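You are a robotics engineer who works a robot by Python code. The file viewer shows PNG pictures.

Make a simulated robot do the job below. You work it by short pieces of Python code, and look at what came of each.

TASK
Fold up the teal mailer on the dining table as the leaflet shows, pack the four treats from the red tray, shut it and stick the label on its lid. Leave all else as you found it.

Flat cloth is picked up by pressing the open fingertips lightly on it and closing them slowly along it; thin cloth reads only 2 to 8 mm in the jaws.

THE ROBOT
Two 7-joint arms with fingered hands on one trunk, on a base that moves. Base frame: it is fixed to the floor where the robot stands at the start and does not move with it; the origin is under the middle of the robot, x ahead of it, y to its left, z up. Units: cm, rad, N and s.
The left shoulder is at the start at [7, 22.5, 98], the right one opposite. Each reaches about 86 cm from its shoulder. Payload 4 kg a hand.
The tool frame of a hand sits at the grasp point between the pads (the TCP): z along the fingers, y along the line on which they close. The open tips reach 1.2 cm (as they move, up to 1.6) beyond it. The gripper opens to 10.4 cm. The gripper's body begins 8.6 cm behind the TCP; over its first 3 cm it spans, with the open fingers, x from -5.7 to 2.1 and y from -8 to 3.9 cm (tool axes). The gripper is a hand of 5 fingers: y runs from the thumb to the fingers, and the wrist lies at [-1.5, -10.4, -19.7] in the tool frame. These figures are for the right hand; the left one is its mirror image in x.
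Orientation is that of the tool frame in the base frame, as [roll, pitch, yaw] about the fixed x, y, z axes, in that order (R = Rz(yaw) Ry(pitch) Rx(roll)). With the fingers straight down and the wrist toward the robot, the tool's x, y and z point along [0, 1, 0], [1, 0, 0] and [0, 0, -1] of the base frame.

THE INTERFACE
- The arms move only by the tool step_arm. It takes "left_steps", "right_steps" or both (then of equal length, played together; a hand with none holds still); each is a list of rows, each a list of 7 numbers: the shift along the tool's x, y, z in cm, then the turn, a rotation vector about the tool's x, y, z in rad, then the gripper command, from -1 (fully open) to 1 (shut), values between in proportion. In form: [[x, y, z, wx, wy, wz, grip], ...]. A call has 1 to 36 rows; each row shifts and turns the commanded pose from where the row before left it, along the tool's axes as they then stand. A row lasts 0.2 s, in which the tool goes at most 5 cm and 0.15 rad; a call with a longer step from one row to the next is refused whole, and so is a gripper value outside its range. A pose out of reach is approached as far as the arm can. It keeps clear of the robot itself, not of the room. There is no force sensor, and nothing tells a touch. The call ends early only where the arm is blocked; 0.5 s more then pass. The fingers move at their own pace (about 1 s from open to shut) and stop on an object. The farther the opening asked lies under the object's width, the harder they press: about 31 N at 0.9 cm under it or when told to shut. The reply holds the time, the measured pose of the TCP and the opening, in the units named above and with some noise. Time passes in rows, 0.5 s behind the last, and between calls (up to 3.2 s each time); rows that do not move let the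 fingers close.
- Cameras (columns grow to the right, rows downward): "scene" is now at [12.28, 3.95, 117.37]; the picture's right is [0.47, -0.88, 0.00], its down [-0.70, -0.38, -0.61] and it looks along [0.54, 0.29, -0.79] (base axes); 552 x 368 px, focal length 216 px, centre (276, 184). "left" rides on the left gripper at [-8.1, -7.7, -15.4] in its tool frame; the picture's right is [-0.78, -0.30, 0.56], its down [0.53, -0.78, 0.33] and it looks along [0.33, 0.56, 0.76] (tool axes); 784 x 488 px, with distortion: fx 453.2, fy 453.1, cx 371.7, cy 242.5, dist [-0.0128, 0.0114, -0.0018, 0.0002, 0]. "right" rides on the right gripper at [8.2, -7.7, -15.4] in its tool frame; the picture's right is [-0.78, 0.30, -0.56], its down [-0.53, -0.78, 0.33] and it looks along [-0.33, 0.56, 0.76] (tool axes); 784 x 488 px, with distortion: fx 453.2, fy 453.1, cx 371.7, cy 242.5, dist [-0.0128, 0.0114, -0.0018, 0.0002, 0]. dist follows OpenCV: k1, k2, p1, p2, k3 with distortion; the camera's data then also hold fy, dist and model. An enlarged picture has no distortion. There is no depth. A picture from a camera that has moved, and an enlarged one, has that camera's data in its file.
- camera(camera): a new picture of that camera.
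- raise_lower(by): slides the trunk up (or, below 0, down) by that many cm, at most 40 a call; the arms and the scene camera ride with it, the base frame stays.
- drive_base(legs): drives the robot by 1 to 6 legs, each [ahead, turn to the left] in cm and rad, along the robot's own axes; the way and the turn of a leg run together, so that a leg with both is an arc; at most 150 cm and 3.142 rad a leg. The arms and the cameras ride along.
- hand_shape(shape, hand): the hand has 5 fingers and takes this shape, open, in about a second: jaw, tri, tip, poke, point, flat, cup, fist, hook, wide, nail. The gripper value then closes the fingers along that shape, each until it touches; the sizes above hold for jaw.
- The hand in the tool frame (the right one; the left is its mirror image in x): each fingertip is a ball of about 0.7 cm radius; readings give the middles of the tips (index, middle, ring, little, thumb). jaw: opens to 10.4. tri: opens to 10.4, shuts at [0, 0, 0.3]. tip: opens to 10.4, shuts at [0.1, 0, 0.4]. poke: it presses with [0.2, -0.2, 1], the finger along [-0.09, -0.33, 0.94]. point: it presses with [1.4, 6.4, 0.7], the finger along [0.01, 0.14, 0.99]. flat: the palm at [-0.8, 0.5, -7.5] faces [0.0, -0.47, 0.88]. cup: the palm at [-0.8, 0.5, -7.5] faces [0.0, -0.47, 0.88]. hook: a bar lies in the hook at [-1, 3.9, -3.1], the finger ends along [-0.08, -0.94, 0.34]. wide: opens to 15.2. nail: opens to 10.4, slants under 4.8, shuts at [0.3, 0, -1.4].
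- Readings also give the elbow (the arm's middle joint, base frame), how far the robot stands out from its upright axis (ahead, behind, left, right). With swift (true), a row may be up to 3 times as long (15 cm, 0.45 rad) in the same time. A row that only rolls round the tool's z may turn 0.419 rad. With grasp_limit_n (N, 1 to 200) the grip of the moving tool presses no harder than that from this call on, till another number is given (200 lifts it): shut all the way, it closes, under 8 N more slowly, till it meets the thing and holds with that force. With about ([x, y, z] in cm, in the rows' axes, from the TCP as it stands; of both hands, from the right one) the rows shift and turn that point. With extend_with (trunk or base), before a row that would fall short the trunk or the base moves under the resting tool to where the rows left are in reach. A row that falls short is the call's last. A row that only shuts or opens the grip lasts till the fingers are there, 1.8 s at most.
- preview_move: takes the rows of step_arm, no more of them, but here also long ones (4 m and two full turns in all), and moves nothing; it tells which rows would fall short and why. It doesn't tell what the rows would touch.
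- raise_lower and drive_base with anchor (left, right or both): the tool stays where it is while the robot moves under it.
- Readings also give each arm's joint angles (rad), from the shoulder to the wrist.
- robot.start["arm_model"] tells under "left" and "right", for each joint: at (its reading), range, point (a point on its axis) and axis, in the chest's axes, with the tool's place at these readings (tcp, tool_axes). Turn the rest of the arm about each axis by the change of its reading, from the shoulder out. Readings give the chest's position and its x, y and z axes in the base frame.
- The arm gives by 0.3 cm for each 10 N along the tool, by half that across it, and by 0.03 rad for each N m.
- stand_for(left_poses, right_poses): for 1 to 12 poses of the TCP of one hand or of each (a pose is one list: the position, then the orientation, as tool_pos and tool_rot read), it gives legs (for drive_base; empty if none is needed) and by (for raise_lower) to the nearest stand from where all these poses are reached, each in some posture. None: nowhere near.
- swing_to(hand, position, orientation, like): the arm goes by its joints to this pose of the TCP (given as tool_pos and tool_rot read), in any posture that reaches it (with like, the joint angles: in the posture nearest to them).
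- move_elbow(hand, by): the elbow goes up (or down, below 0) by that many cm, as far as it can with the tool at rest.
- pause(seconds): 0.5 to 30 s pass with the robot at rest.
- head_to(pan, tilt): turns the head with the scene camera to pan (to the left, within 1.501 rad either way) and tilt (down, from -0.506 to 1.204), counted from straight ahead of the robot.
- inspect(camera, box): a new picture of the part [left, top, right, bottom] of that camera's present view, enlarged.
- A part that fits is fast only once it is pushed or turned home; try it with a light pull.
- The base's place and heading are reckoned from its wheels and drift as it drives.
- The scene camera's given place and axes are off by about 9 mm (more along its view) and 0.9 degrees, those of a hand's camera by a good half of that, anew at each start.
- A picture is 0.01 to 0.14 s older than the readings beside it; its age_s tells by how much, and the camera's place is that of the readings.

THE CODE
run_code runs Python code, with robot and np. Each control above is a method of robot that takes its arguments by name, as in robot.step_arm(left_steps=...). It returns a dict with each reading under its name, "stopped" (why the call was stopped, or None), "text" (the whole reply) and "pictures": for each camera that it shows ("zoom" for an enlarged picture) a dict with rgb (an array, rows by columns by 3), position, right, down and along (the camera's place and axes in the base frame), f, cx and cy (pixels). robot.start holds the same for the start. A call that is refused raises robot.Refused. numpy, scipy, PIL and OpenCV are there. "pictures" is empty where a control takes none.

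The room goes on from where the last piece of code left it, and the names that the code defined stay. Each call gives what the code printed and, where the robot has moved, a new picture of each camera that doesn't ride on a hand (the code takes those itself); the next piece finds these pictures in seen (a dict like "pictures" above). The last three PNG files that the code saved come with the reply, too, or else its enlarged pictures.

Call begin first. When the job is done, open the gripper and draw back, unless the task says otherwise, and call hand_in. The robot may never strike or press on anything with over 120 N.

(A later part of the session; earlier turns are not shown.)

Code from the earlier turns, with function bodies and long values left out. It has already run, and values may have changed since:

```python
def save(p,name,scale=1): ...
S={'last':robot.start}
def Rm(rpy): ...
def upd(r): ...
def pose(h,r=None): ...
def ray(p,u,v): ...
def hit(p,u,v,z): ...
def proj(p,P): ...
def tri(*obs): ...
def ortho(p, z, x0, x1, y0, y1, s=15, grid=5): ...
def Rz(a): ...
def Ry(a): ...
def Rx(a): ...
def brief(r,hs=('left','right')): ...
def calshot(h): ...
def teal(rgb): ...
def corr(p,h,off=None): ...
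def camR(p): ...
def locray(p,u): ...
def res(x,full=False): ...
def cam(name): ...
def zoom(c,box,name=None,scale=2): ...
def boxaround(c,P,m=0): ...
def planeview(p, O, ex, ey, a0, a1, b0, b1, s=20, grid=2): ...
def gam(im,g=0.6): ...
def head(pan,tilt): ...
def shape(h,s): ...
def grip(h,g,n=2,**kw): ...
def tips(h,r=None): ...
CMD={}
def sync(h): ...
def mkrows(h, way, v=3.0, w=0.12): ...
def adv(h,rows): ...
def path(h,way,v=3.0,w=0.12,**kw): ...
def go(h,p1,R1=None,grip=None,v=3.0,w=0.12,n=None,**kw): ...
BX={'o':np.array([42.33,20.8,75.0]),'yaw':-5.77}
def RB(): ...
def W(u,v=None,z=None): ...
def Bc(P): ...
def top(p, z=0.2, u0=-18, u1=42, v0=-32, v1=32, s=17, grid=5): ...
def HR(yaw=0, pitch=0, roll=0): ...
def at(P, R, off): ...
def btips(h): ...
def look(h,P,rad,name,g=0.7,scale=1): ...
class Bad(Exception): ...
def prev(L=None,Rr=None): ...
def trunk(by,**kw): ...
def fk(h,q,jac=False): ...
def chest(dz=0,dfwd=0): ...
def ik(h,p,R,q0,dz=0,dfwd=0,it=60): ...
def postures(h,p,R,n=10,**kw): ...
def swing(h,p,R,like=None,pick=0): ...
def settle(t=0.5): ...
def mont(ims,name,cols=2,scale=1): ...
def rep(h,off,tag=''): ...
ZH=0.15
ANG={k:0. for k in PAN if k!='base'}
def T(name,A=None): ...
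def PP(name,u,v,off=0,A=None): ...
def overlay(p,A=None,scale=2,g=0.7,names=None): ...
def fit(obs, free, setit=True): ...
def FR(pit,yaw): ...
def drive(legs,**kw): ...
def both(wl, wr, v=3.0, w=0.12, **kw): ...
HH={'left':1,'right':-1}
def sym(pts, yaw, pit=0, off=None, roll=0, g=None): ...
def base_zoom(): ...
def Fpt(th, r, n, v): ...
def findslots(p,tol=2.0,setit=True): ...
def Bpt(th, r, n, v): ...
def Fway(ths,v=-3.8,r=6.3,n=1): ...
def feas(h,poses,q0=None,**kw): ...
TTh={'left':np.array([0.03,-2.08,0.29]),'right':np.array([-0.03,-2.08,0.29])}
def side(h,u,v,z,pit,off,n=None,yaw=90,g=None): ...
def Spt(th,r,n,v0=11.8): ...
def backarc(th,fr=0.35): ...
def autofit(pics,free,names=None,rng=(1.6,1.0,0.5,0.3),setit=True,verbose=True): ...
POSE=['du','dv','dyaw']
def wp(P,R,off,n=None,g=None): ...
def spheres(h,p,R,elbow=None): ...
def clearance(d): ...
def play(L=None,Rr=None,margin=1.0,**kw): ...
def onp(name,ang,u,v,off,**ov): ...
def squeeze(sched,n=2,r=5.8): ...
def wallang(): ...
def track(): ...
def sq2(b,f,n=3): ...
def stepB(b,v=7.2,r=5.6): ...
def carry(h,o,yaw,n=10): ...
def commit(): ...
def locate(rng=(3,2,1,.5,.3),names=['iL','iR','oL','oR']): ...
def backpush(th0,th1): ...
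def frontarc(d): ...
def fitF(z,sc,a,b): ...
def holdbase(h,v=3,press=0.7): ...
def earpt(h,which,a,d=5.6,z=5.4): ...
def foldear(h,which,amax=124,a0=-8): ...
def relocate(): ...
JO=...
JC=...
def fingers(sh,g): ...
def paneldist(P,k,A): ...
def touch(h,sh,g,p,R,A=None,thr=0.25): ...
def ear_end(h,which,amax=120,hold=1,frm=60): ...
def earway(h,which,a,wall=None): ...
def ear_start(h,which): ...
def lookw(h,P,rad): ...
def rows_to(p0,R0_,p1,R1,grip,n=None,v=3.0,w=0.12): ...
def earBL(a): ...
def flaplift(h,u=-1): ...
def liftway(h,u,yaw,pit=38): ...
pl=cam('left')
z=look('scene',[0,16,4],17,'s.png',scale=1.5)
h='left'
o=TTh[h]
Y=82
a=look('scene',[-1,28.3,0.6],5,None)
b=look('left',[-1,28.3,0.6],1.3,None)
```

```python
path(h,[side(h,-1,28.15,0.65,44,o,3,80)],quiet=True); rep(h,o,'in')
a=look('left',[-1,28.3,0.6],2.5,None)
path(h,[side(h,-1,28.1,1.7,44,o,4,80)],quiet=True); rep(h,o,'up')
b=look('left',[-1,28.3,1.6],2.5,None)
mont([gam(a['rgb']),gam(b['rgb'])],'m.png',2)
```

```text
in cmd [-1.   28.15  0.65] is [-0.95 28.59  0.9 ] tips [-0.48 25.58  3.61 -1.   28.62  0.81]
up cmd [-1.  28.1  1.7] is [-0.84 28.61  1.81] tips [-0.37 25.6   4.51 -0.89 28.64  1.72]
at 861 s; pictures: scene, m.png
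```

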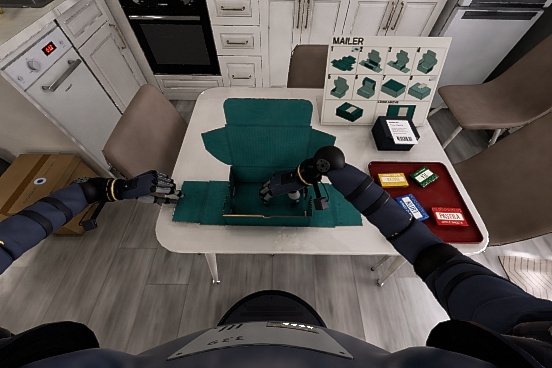

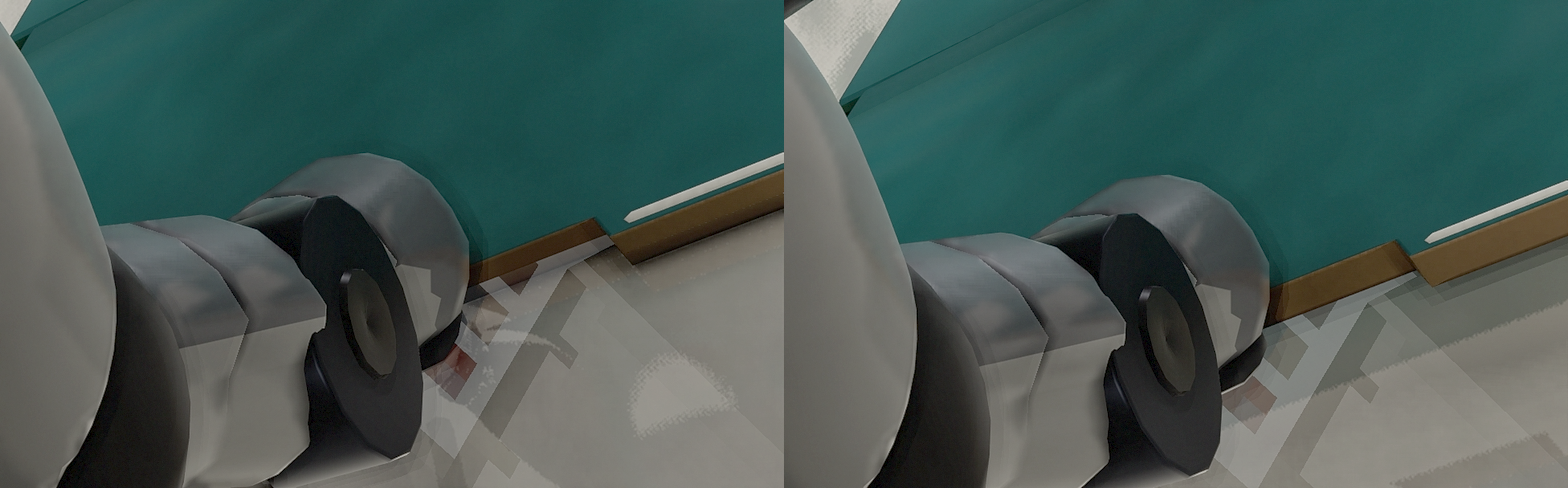

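```python
def ch(h,a,r,pit,n=1,yaw=80,u=-1,o=None): return side(h,u,12.15+r*np.cos(np.radians(a)),ZH+r*np.sin(np.radians(a)),pit,TTh[h] if o is None else o,n,yaw)
path(h,[side(h,-1,27.9,3,44,o,2,80),side(h,-1,27.3,4.5,44,o,2,80),ch(h,21,15.5,44,2),ch(h,26,15.35,44,2),ch(h,31,15.25,44,2)],quiet=True); rep(h,o,'31')
b=cam('left'); save(gam(b['rgb']),'l.png')
z=look('scene',[0,18,4],15,'s.png',scale=1.3)
```

```text
31 cmd [-1.   25.22  8.  ] is [-0.9  25.21  8.1 ] tips [-0.44 22.22 10.82 -0.9  25.24  8.12]
at 863 s; pictures: scene, l.png, s.png
```

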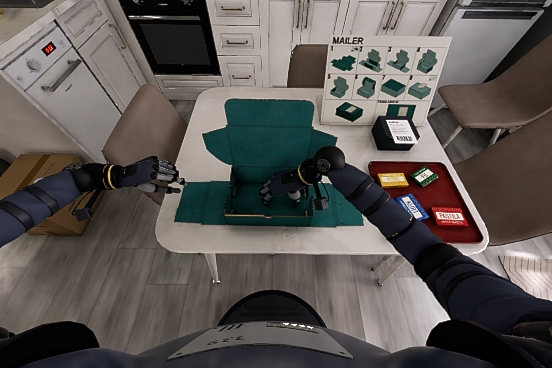

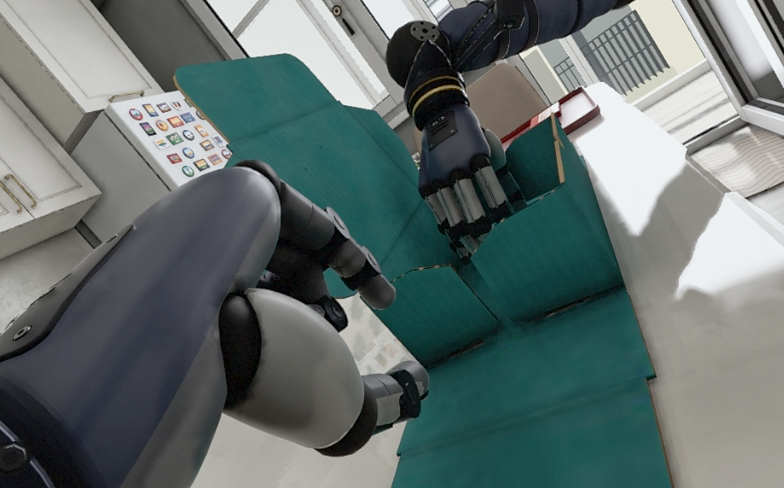

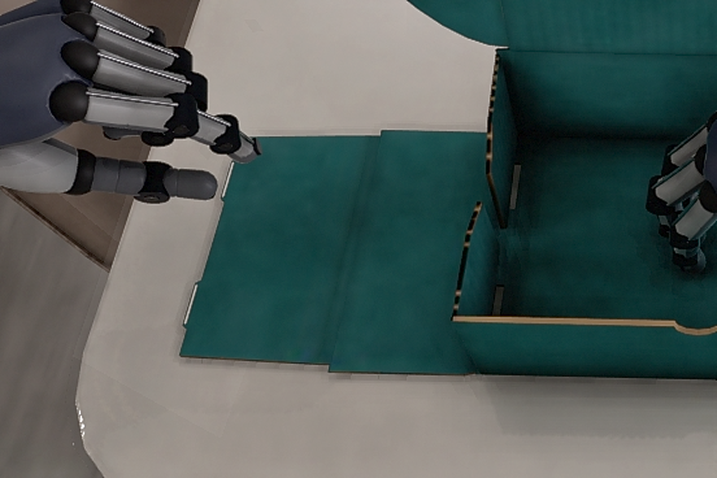

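```python
z0=locate(); print(BX)
autofit([z,b],['oL','iL'],['oL','iL'],setit=False)
save(overlay(z0,scale=1.3),'s.png')
print(Bc(pose('right')[0]),btips('right'))
```

```text
{'du': 0.03, 'dv': -0.41, 'dyaw': -0.12} n 88 med 0.063
{'o': array([39.04, 22.15, 75.  ]), 'yaw': np.float64(-5.540199303484357)}
{'oL': -2.26, 'iL': 4.85} n 61 med 0.042
[-0.72 -3.58  1.31] [[-1.17  0.54  0.96]
 [ 0.54  0.68  0.97]
 [ 2.11  0.68  1.33]
 [ 3.69  0.76  2.64]
 [-0.9  -7.79  1.  ]]
at 863 s; pictures: s.png
```

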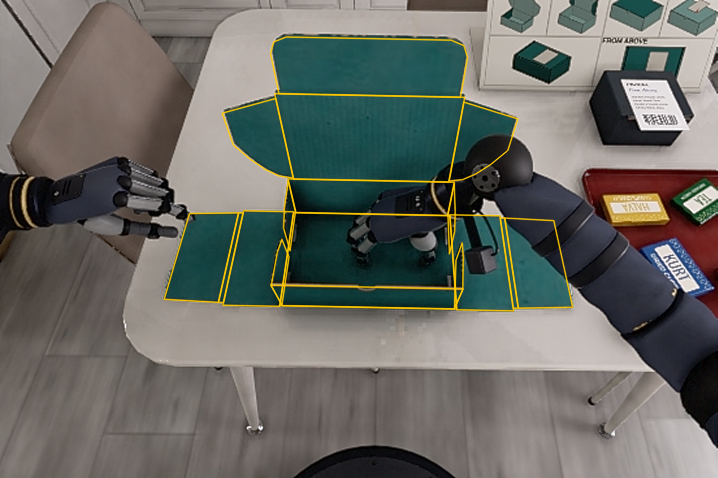

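```python
path('left',[side('left',-1,31.5,8,40,o,None,80),side('left',-1,31.5,3,42,o,None,80)],quiet=True)
p,R=CMD['right']; go('right',p+[0,0,11.5],quiet=True)
shape('right','tip'); grip('right',0.3)
Pe=PP('eBL',12.1,17.2,0); print(Pe)
Rr=HR(88,0,0)
for roll in (0,-10,10):
    R=HR(88,0,roll); p=at(Pe,R,[0,0,0.35]); print(roll,Bc(p+R@np.array([0,0,-10])),touch('right','tip',0.3,p,R,thr=1.5))
```

```text
[ 2.59 11.71  4.78]
0 [ 2.59 11.71 15.13] ['lid:flange 0.6', 'lid:wrist 0.6', 'lid:palm 1.0', 'lid:l2.0 1.2', 'tuck:wrist 0.4', 'eBL:m2.0 -0.2', 'eBL:r2.0 0.5', 'eBL:l1.7 1.3', 'dL:l0.0 0.4', 'dL:palm 0.7']
-10 [ 0.79 11.77 14.97] ['eBL:m2.0 0.1', 'eBL:r2.0 0.8']
10 [ 4.38 11.64 14.97] ['B:l1.7 0.6', 'lid:wrist -2.8', 'lid:flange -2.0', 'lid:palm -0.9', 'lid:ltip 0.2', 'lid:rtip 1.4', 'tuck:wrist -3.1', 'tuck:flange 0.6', 'eBL:m2.0 -0.4', 'eBL:r2.0 -0.1', 'eBL:l1.7 0.6', 'dL:l0.0 -1.0', 'dL:palm -0.8', 'dL:r0.0 0.4']
at 869 s; pictures: scene
```

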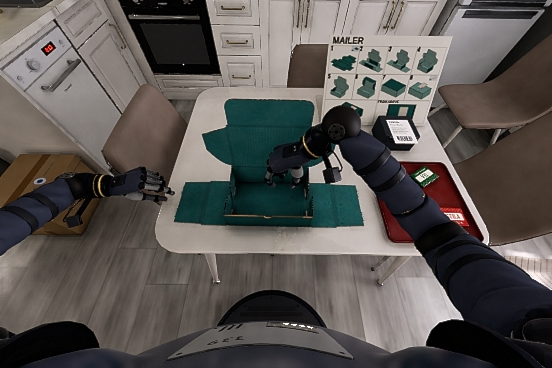

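```python
Pe=PP('eBL',12.8,16.9,0); print(Pe)
R=HR(88,0,-10); p=at(Pe,R,[0,0,0.35]); print(touch('right','tip',0.3,p,R,thr=1.2))
path('right',[(p+RB()@np.array([-1.2,0,6.5]),R),(p,R)],v=2); settle()
a=look('right',Pe,6,None); save(gam(a['rgb']),'r.png')
b=cam('left'); save(gam(b['rgb']),'l.png')
```

```text
[ 2.92 11.71  5.46]
['eBL:m2.0 0.6']
r [ 2.95 11.92  5.88] err [0.09 0.21 0.08] rot [-0.1  0.1  0. ] w 3.51 t 871.8
at 872 s; pictures: scene, r.png, l.png
```

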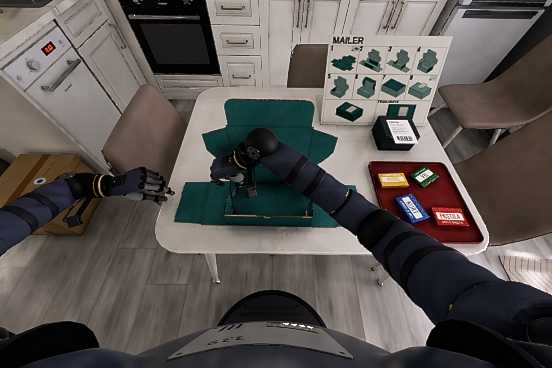

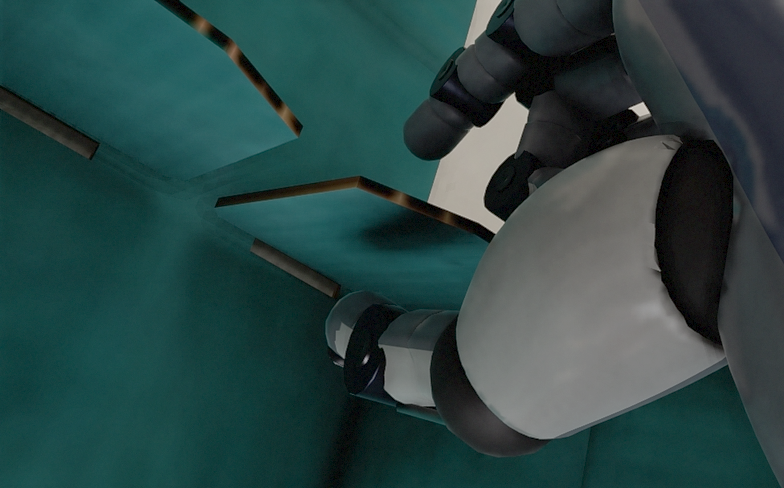

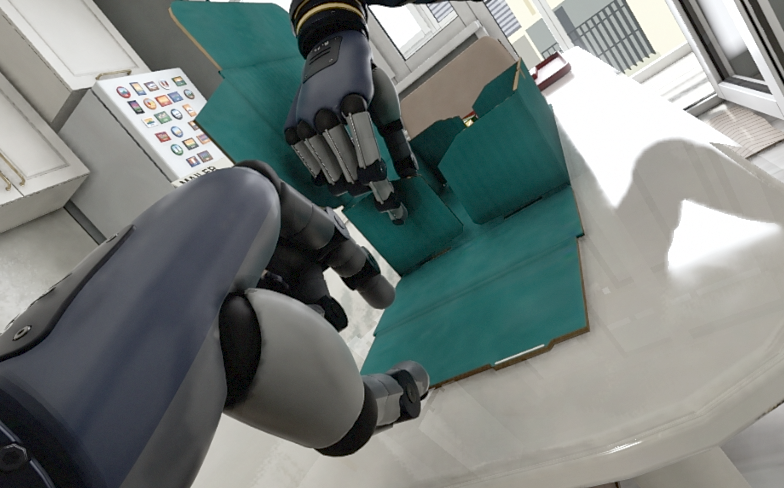

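```python
grip('right',1,n=4,grasp_limit_n=10); print(S['last']['right_opening'] if 'right_opening' in S['last'] else [k for k in S['last'] if 'right' in k])
P_pinch=(CMD['right'][0].copy(),CMD['right'][1].copy())
def tilted(pose0,ang,s=1):
    # rotate about the far side crease (v=-s*12.15,z=0)
    c=W(0,-s*12.15,0); Q=RB()@Rx(s*ang)@RB().T
    return c+Q@(pose0[0]-c),Q@pose0[1]
path('right',[tilted(P_pinch,3.5)+(None,3),tilted(P_pinch,7)+(None,3)]); settle()
b=cam('left'); save(gam(b['rgb']),'l.png')
z=look('scene',[0,14,4],19,'s.png',scale=1.3)
```

```text
['right_tool_pos', 'right_tool_rot', 'right_gripper_width', 'right_shape', 'right_fingertips', 'right_joint angles', 'right_elbow', "right joints allow a turn about the tool's z of"]
r [ 2.77 10.91  8.67] err [-0.09  0.08  0.  ] rot [-0.2 -0.4 -0.1] w 0.0 t 876.5
at 877 s; pictures: scene, l.png, s.png
```

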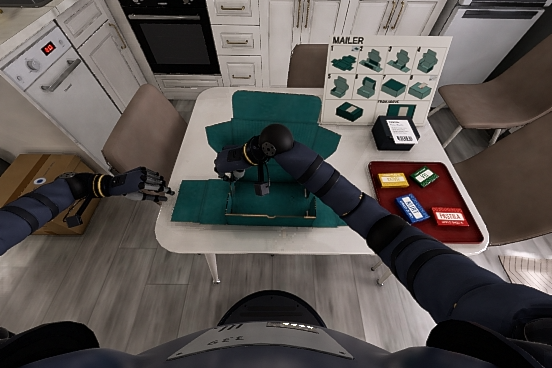

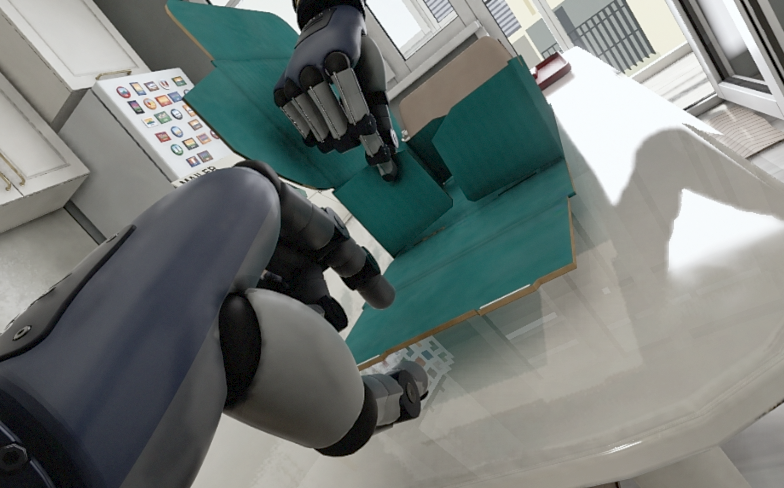

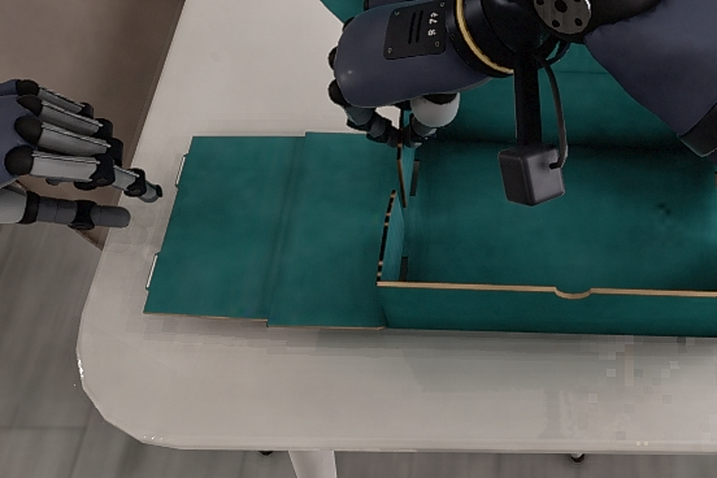

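```python
c1=tri((b,574,263),(z,145/1.3,313/1.3)); print(c1)
A0=dict(ANG)
def fitfree(pics,free,names,init,rng=(2,1.2,0.6,0.3)):
    global ANG
    keep=dict(ANG); kb=dict(BX); ANG.update(init)
    import io,contextlib
    autofit(pics,free,names,rng=rng,setit=False)
    ANG.clear(); ANG.update(keep)
fitfree([z,b],['dr','dp','dz','du','dv','dyaw','oL','iL'],['oL','iL'],dict(dr=6,dz=1.3,oL=-2))
```

```text
(array([33.7 , 50.58, 77.59]), [0.12971559945668262, 0.12971559945670724])
{'dr': 5.07, 'dp': 1.1, 'dz': 0.6, 'du': -0.15, 'dv': -0.04, 'dyaw': 1.54, 'oL': -2.79, 'iL': 1.33} n 50 med 0.014
at 877 s; pictures: none, as the robot has not moved
```

```python
print(Bc(c1[0]))
path('right',[tilted(P_pinch,9.5)+(None,3)],quiet=True)
path('left',[side('left',-1,31,2.0,42,o,None,80),side('left',-1,26.2,1.7,42,o,None,80)],v=1.5); settle()
b=cam('left'); save(gam(b['rgb']),'l.png')
z=look('scene',[0,18,4],15,'s.png',scale=1.3)
```

```text
[-8.06 27.78  2.59]
l [-0.73 24.79  3.38] err [ 0.07 -0.08  0.07] rot [-0. -0.  0.] w 2.66 t 880.1
at 881 s; pictures: scene, l.png, s.png
```

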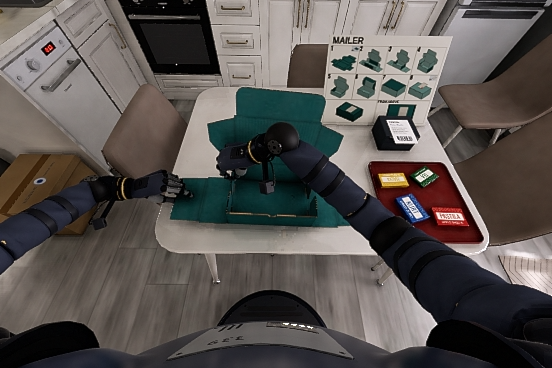

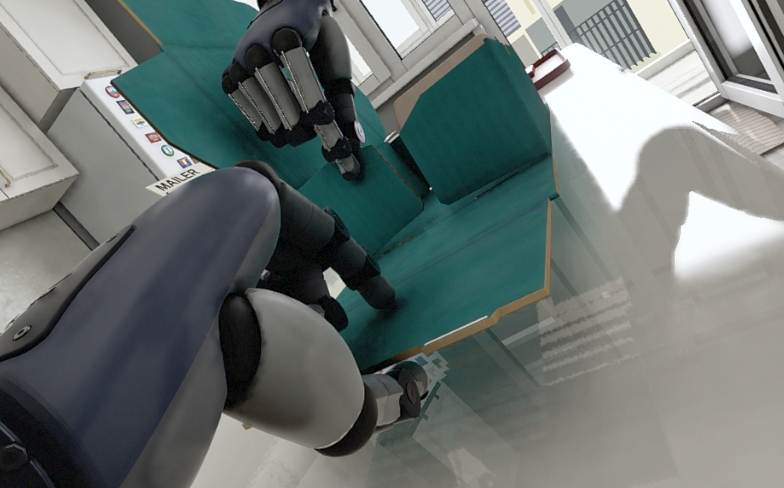

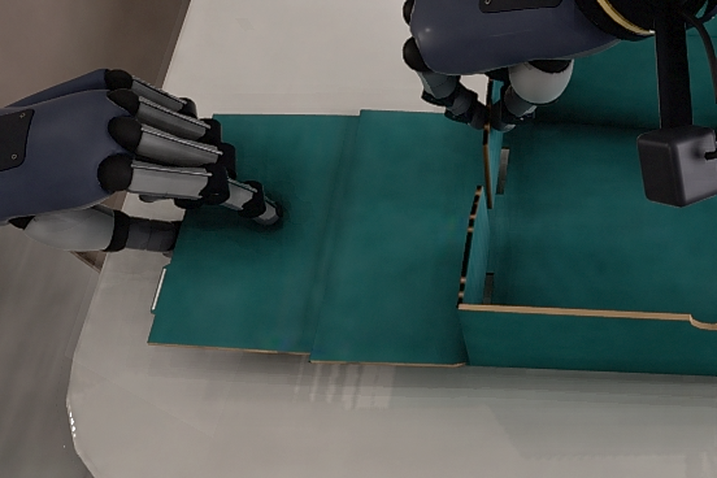

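```python
path('right',[tilted(P_pinch,4.5)+(None,3),tilted(P_pinch,0)+(None,3)],quiet=True); settle()
grip('right',0.3,n=3,grasp_limit_n=25)
p,R=CMD['right']
path('right',[(p+RB()@np.array([-1.2,0,6.5]),R),(W(-0.8,-4,12),HR(88))],quiet=True)
shape('right','jaw'); grip('right',-0.4)
z0=look('scene',[2,0,8],31,None); save(overlay(z0,scale=1.3),'s.png')
b=cam('left'); save(gam(b['rgb']),'l.png')
fitfree([z0],['du','dv','dyaw','oL','iL','dr'],['oL','iL','oR','iR'],dict(oL=7,iL=7))
```

```text
{'du': 0.31, 'dv': -0.97, 'dyaw': 1.54, 'oL': 6.33, 'iL': 10.07, 'dr': 1.82} n 85 med 0.026
at 889 s; pictures: scene, s.png, l.png
```

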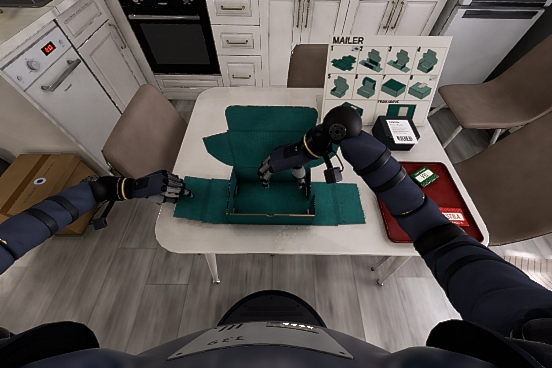

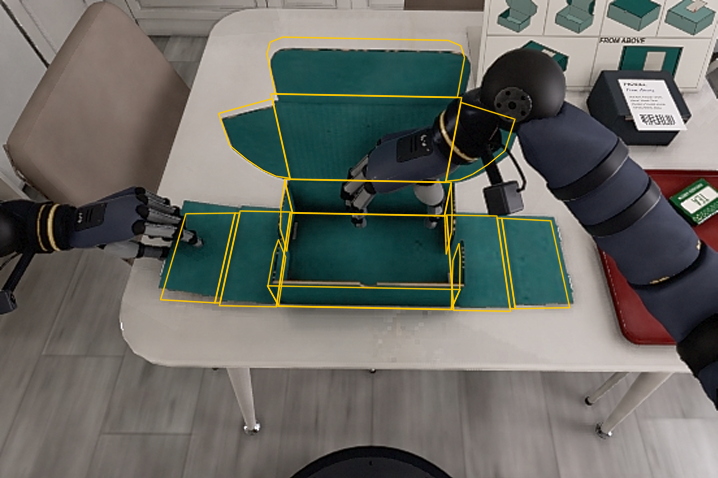

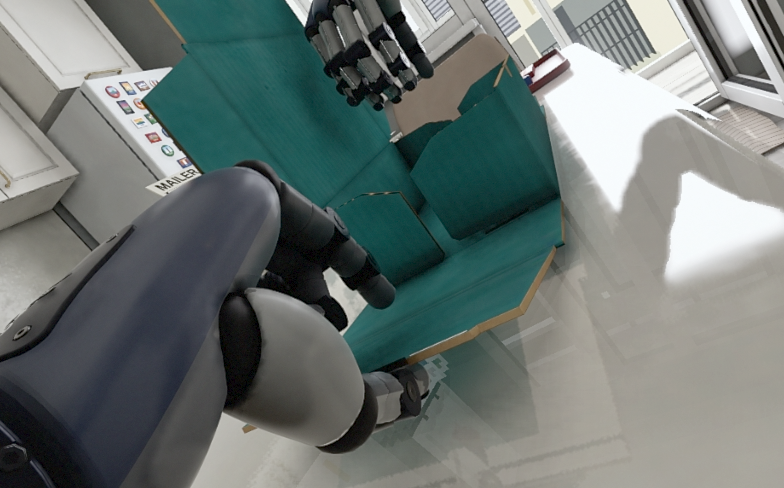

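```python
BX['o']=W(0.3,-0.95,0); BX['yaw']+=1.5; ANG.update(oL=7,iL=9)
path('right',[(W(-0.8,-4,3),HR(88))],quiet=True); go('right',W(-0.8,-4,0.6),v=0.8,quiet=True); settle()
z0=look('scene',[2,0,8],31,None); b=cam('left')
autofit([z0,b],POSE+['oL','iL'],['oL','iL','oR','iR'],rng=(1.5,1,.5,.3)); print(BX)
autofit([z0,b],['B','lid','F','tuck'],['B','lid','F','tuck','dL','dR'],rng=(2,1,.5,.3))
save(overlay(z0,scale=1.3),'s.png'); save(overlay(b,scale=1),'l.png'); print(btips('left'))
```

```text
{'du': 0.07, 'dv': 0.39, 'dyaw': -1.0, 'oL': 6.31, 'iL': 11.08} n 84 med 0.051
{'o': array([39.34, 21.56, 75.  ]), 'yaw': np.float64(-5.043718717215207)}
{'B': 89.06, 'lid': 2.66, 'F': 86.05, 'tuck': 1.21} n 145 med 0.078
[[-0.65 23.69  4.47]
 [-0.59 29.01  6.63]
 [ 0.91 29.98  7.01]
 [ 1.91 30.63  7.43]
 [-1.11 26.8   1.86]]
at 892 s; pictures: scene, s.png, l.png
```

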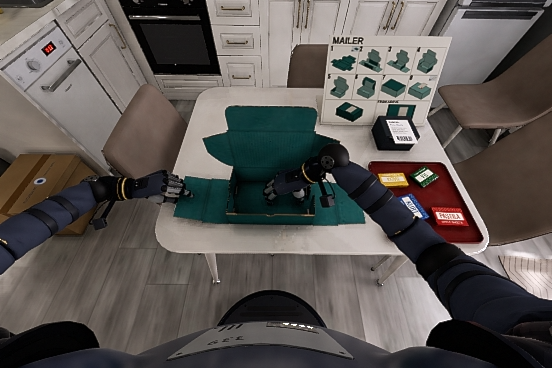

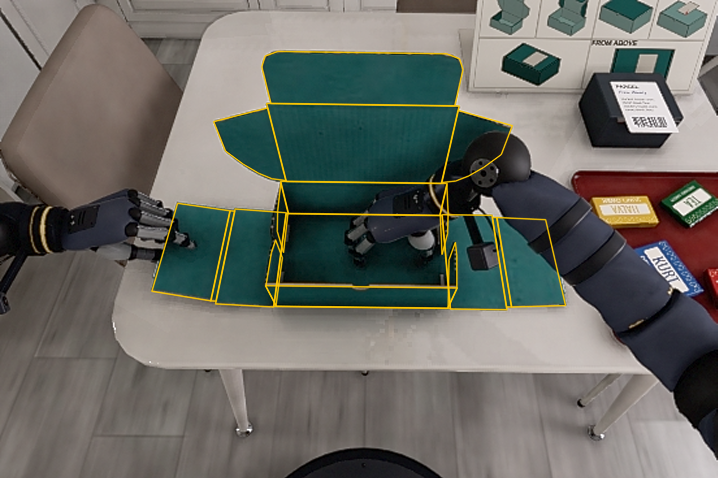

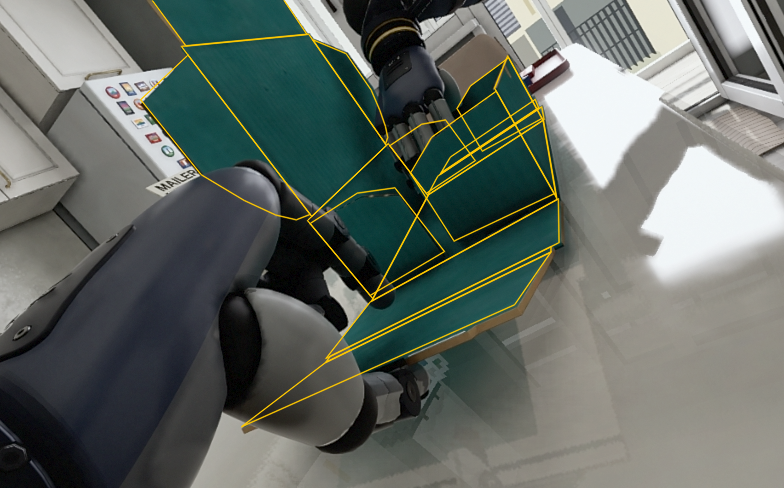

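```python
def SP(h,t1,t2,d,n=-0.85,u=-1):
    s='L' if h=='left' else 'R'
    A=dict(ANG,**{'o'+s:t1,'s'+s:t2/2,'i'+s:t2/2}); return PP('i'+s,u,HH[h]*(20.65+d),n,A),A
def raiseway(h,seq,yaw=80,verbose=True,g=0.5):
    way=[]
    for t1,t2,d,pit,n in seq:
        P,A=SP(h,t1,t2,d); w=side(h,P[0],abs(P[1]),P[2],pit,TTh[h],n,yaw); way.append(w)
        if verbose: print(t1,t2,P,touch(h,'tip',g,w[0],w[1],A,thr=0.5))
    return way
seq=[(12,15,6.0,42,3),(22,24,5.9,42,2),(33,33,5.9,38,2),(46,36,5.9,30,2),(59,38,5.9,22,2),(72,40,5.9,15,2),(84,42,5.9,12,2),(91,48,5.9,12,2)]
way=raiseway('left',seq); rows=mkrows('left',way)
print(len(rows),{k:v for k,v in clearance({'left':rows}).items() if v[0]<8},prev(L=rows))
```

```text
12 15 [-1.   26.17  3.97] ['iL:t2.0 -0.2']
22 24 [-1.   24.67  7.12] ['iL:ttip -0.0']
33 33 [-1.   22.32  9.97] ['iL:ttip -0.0']
46 36 [-1.   19.54 12.11] ['iL:ttip -0.0']
59 38 [-1.   16.44 13.48] ['iL:ttip -0.0']
72 40 [-1.   13.11 14.06] ['iL:ttip -0.0']
84 42 [-1.   10.   13.86] ['iL:ttip -0.0']
91 48 [-1.    7.82 13.1 ] ['iL:ttip -0.0']
17 {'l-table': (7.4, 0, 12), 'l-chairL1': (4.7, 0, 14)} []
at 892 s; pictures: scene
```

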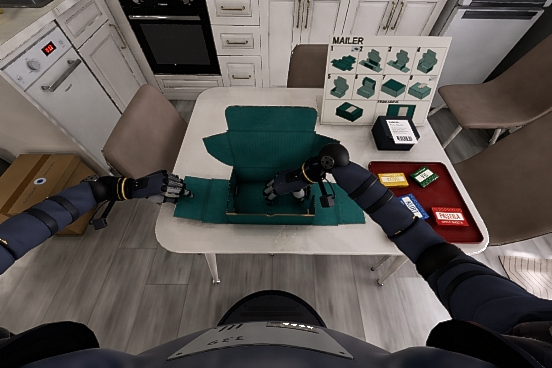

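```python
path('left',way[:5],quiet=True); rep('left',TTh['left'])
z0=look('scene',[0,12,7],18,None); b=cam('left')
ANG.update(oL=59,sL=19,iL=19)
autofit([z0,b],['oL','iL'],['oL','iL'],rng=(2,1,.5,.3))
save(overlay(z0,scale=1.3),'s.png'); save(overlay(b,scale=1),'l.png')
```

```text
cmd [-1.   16.44 13.48] is [-0.92 16.45 13.46] tips [-0.32 12.68 14.87 -0.96 16.47 13.48]
{'oL': 67.38, 'iL': 0.47} n 34 med 0.019
at 896 s; pictures: scene, s.png, l.png
```

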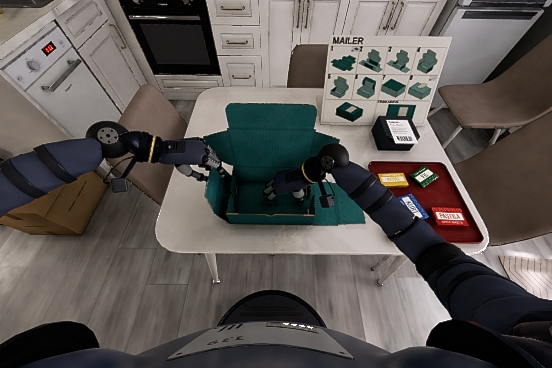

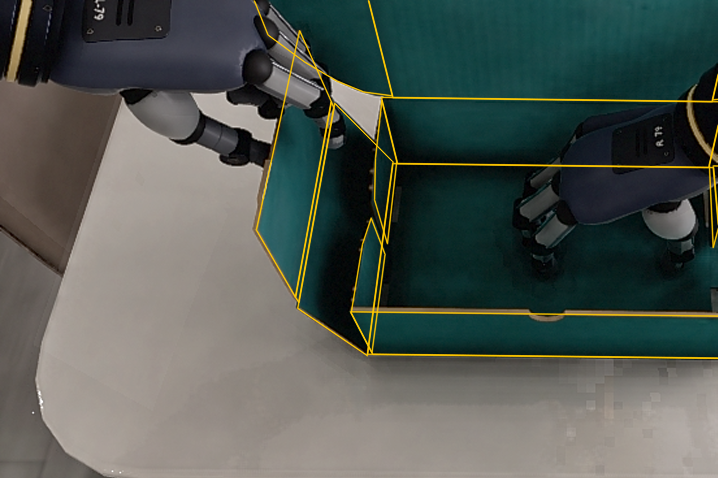

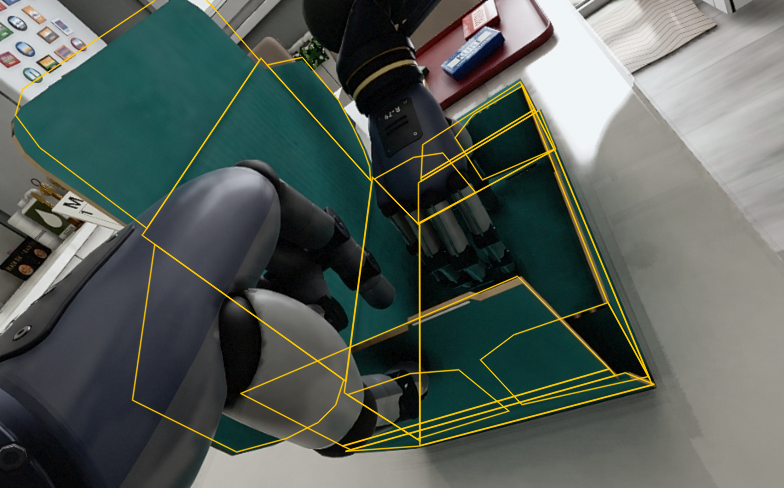

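```python
seq=[(79,22,5.4,15,2),(90,26,5.4,12,2),(91,38,5.4,10,2),(91,52,5.4,8,2)]
way=raiseway('left',seq); path('left',way,quiet=True); rep('left',TTh['left'])
z0=look('scene',[0,10,7],18,None); b=cam('left'); r_=cam('right')
ANG.update(oL=91,sL=26,iL=26)
autofit([z0,b,r_],['oL','iL'],['oL','iL'],rng=(2,1,.5,.3))
save(overlay(z0,scale=1.3),'s.png'); save(gam(b['rgb']),'l.png'); save(gam(r_['rgb']),'r.png')
```

```text
79 22 [-1.   13.44 13.97] ['iL:ttip -0.0']
90 26 [-1.   10.39 13.86] ['iL:ttip -0.0']
91 38 [-1.    9.04 13.34] ['iL:ttip -0.0']
91 52 [-1.    7.89 12.5 ] ['iL:ttip -0.0']
 cmd [-1.    7.89 12.5 ] is [-0.91  7.84 12.59] tips [-0.28  3.84 13.03 -0.93  7.72 12.64]
{'oL': 89.34, 'iL': 66.25} n 31 med 0.009
at 899 s; pictures: scene, s.png, l.png, r.png
```

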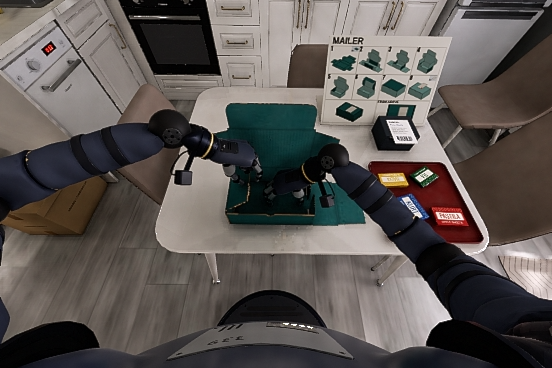

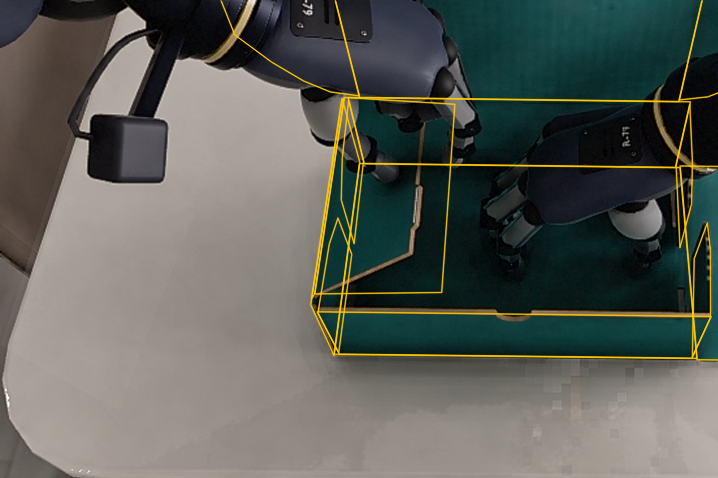

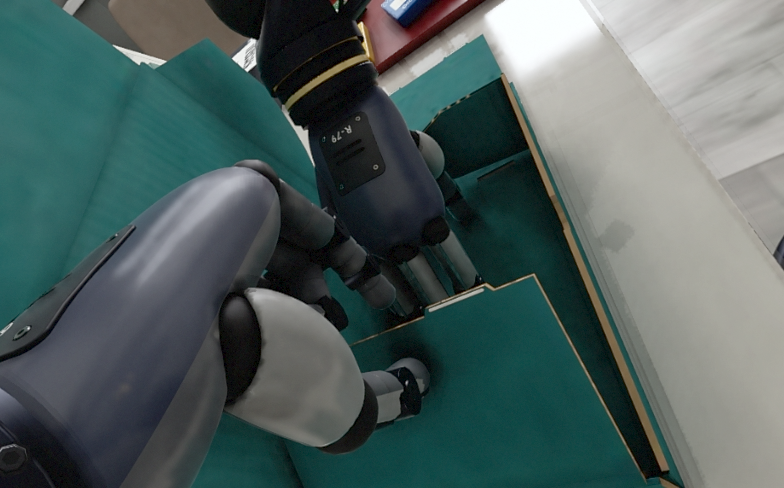

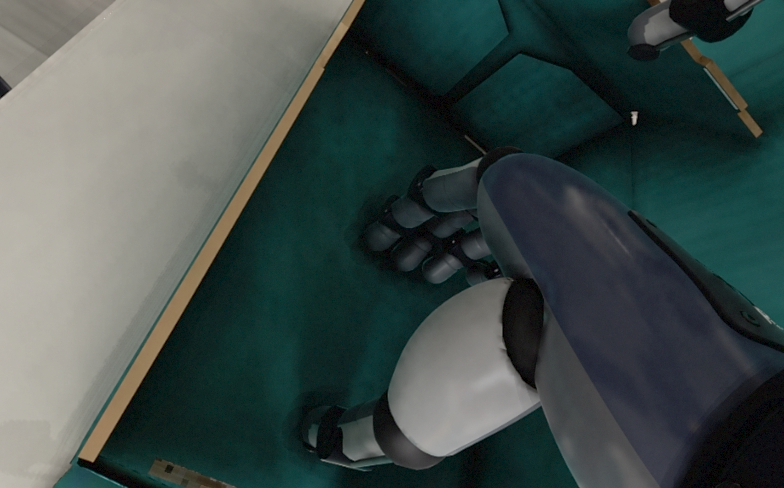

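```python
seq=[(91,68,5.2,16,2),(91,84,5.1,24,2),(91,100,5.0,30,2)]
way=raiseway('left',seq); path('left',way,quiet=True); rep('left',TTh['left'])
z0=look('scene',[0,10,7],14,None); b=cam('left'); r_=cam('right')
ANG.update(oL=91,sL=50,iL=50)
save(overlay(z0,scale=1.3,names=['oL','iL','F','B']),'s.png'); save(overlay(b,scale=1,names=['oL','iL','F','B']),'l.png'); save(overlay(r_,scale=1,names=['oL','iL','F','B']),'r.png')
```

```text
91 68 [-1.    7.06 11.18] ['iL:ttip -0.0']
91 84 [-1.    6.53  9.75] ['iL:ttip -0.0']
91 100 [-1.    6.4   8.27] ['iL:ttip -0.0']
 cmd [-1.    6.4   8.27] is [-1.    6.48  8.36] tips [-0.44  2.93 10.28 -1.04  6.32  8.41]
at 901 s; pictures: scene, s.png, l.png, r.png
```

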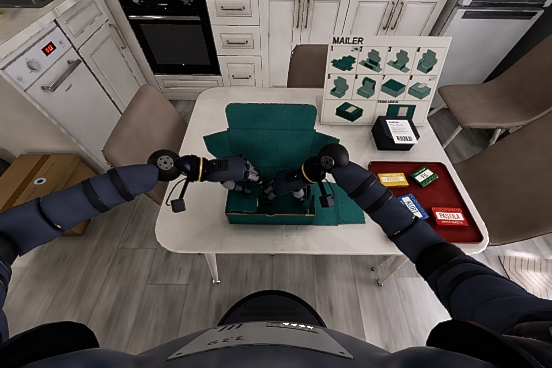

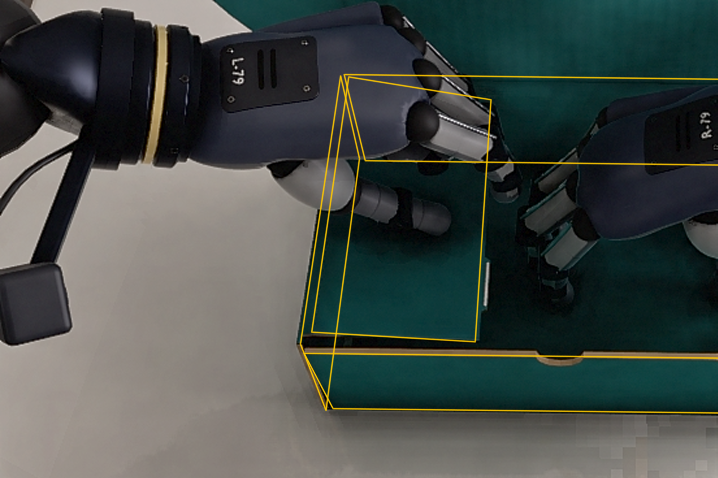

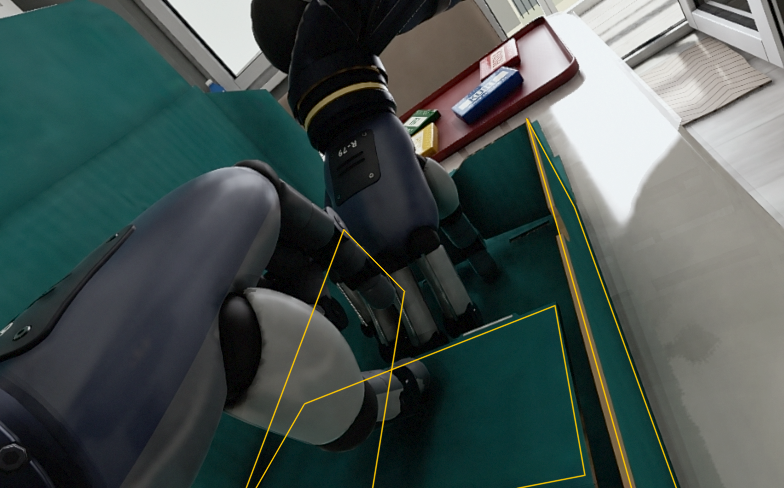

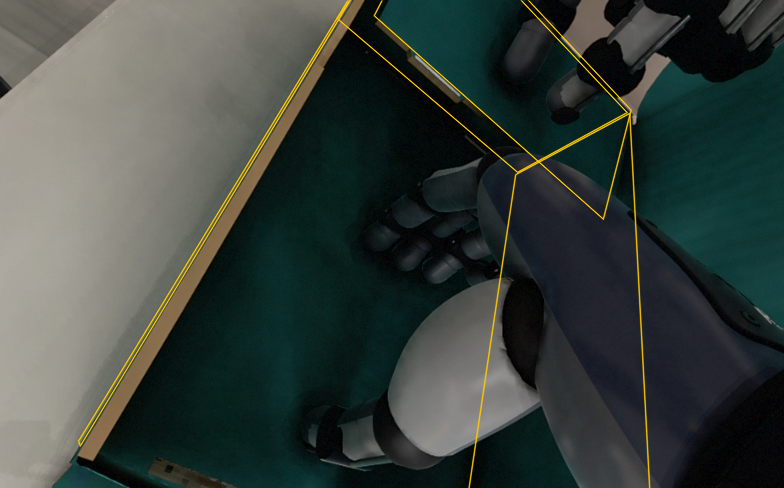

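```python
seq=[(90,86,5.2,24,2),(84,76,5.3,18,2),(74,68,5.4,15,2),(63,60,5.5,15,2),(54,52,5.7,20,2)]
way=raiseway('left',seq); path('left',way,quiet=True); rep('left',TTh['left'])
z0=look('scene',[0,12,7],16,None); b=cam('left')
ANG.update(oL=57,sL=27,iL=27)
save(overlay(z0,scale=1.3,names=['oL','iL','F','B']),'s.png'); save(overlay(b,scale=1,names=['oL','iL','F','B']),'l.png')
```

```text
90 86 [-1.    6.54  9.67] ['iL:ttip -0.0']
84 76 [-1.    7.9  11.11] ['iL:ttip -0.0']
74 68 [-1.   10.35 12.31] ['iL:ttip -0.0']
63 60 [-1.   13.37 12.87] ['iL:ttip -0.0']
54 52 [-1.   16.1  12.86] ['iL:ttip -0.0']
 cmd [-1.   16.1  12.86] is [-0.99 15.93 12.79] tips [-0.36 12.1  14.03 -1.   16.03 12.69]
at 904 s; pictures: scene, s.png, l.png
```

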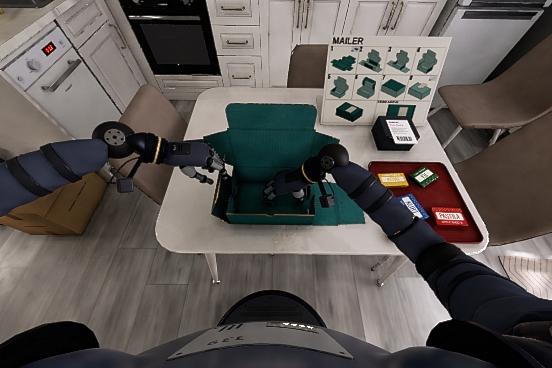

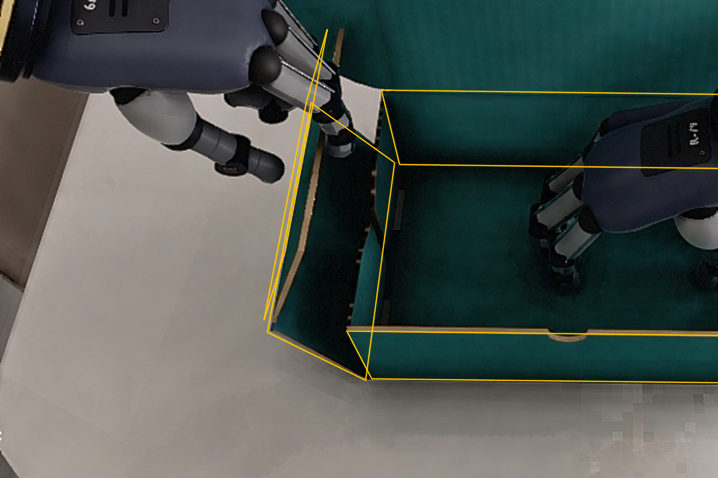

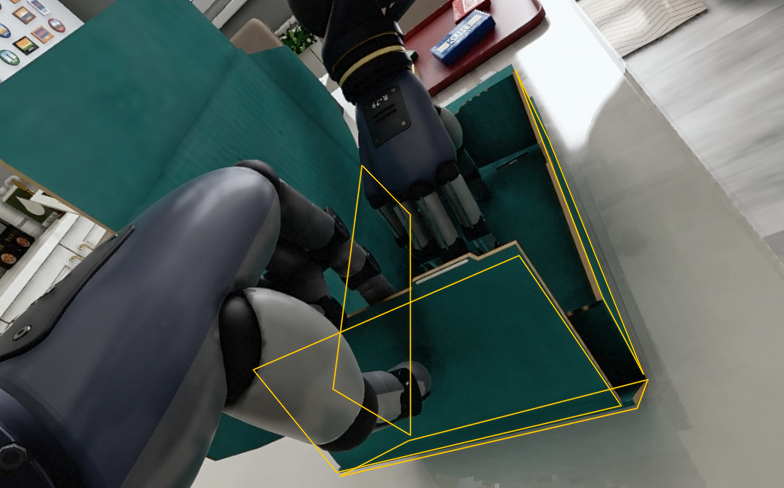

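```python
p,R=CMD['left']; path('left',[(p+[0,0,3.5],R),(p+RB()@np.array([0,8,4]),R)],quiet=True)
shape('left','jaw'); grip('left',-0.3)
z0=look('scene',[0,12,7],16,None); b=cam('left')
ANG.update(oL=57,sL=31,iL=31)
autofit([z0,b],['oL','sL'],['oL','iL'],rng=(1,.5,.3))
save(overlay(z0,scale=1.3,names=['oL','iL','F','B']),'s.png'); save(overlay(b,scale=1,names=['oL','iL','F','B']),'l.png')
GS=np.array([-1,-.5,0,.3,.6,.85]); YF=np.array([5.85,4.55,3.27,2.52,1.72,1.1]); YT=np.array([5.9,4.67,3.32,2.58,1.7,1.17])
def rollway(h,seq,yaw=88,u=-0.9,verbose=True):
    way=[]
    for t1,t2,d,nn,pit,vt,n in seq:
        P,A=SP(h,t1,t2,d,nn,u)
        sp=8.2 if vt is None else (vt-abs(P[1]))/np.cos(np.radians(pit))
        g=float(np.interp(-sp,-(YF+YT),GS)); off=np.array([0.25*HH[h],np.interp(g,GS,YF),0.37])
        w=side(h,P[0],abs(P[1]),P[2],pit,off,n,yaw,g); way.append(w)
        if verbose: print(t1,t2,P,'g %.2f'%g,'thumb',Bc(w[0]+w[1]@np.array([0,-np.interp(g,GS,YT),0.27])),touch(h,'jaw',g,w[0],w[1],A,thr=0.4))
    return way
seq=[(57,62,5.6,-3,30,None,None),(57,62,5.6,-0.85,30,None,3),(70,68,5.6,-.85,30,None,2),(83,75,5.6,-.85,30,None,2),(91,85,5.6,-.85,28,13.4,3),(91,103,5.6,-.85,26,12.95,3),(91,120,5.5,-.85,24,12.9,3),(91,137,5.4,-.85,18,12.9,3),(91,152,5.3,-.85,10,12.9,3),(91,165,5.2,-.85,4,12.9,3),(91,176,5.1,-.85,0,12.9,3)]
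way=rollway('left',seq); rows=mkrows('left',way)
print(len(rows),{k:v for k,v in clearance({'left':rows}).items() if v[0]<8},prev(L=rows))
```

```text
{'oL': 58.43, 'sL': 25.82} n 55 med 0.039
57 62 [-0.9  16.33 13.74] g -0.31 thumb [-1.4  23.47  9.73] []
57 62 [-0.9  14.45 12.7 ] g -0.31 thumb [-1.4  21.59  8.69] ['iL:itip 0.0', 'iL:mtip 0.0', 'iL:rtip 0.3']
70 68 [-0.9  11.06 12.54] g -0.31 thumb [-1.4  18.19  8.52] ['iL:itip 0.0', 'iL:mtip 0.0', 'iL:rtip 0.4']
83 75 [-0.9   7.87 11.38] g -0.31 thumb [-1.4  15.01  7.37] ['iL:itip 0.0', 'iL:mtip 0.0']
91 85 [-0.9  6.   9.7] g -0.34 thumb [-1.41 13.43  5.85] ['iL:itip 0.0', 'iL:mtip 0.0', 'iL:rtip 0.4']
91 103 [-0.9   5.82  7.84] g -0.26 thumb [-1.4  12.98  4.46] ['oL:ttip 0.1', 'iL:itip 0.0', 'iL:mtip 0.0', 'iL:rtip 0.3']
91 120 [-0.9   6.25  6.18] g -0.13 thumb [-1.38 12.93  3.31] ['oL:ttip -0.0', 'iL:itip 0.0', 'iL:mtip 0.0', 'iL:rtip 0.3']
91 137 [-0.9   7.11  4.75] g 0.10 thumb [-1.35 12.92  2.96] ['eFL:ttip 0.4', 'oL:ttip -0.0', 'iL:mtip 0.0', 'iL:itip 0.0', 'iL:rtip 0.2']
91 152 [-0.9   8.17  3.77] g 0.35 thumb [-1.32 12.91  3.03] ['eFL:ttip 0.4', 'oL:ttip -0.0', 'iL:mtip -0.0', 'iL:itip 0.0', 'iL:rtip 0.1']
91 165 [-0.9   9.24  3.19] g 0.55 thumb [-1.28 12.9   3.03] ['oL:ttip 0.0', 'iL:mtip 0.0', 'iL:itip 0.0', 'iL:rtip 0.1', 'iL:ltip 0.4']
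91 176 [-0.9  10.2   2.91] g 0.76 thumb [-1.24 12.89  3.01] ['oL:ttip -0.0', 'iL:mtip -0.0', 'iL:itip 0.0', 'iL:rtip 0.0', 'iL:ltip 0.2']
31 {'hands': (7.5, 30, (np.int64(8), np.int64(8)))} []
at 908 s; pictures: scene, s.png, l.png
```

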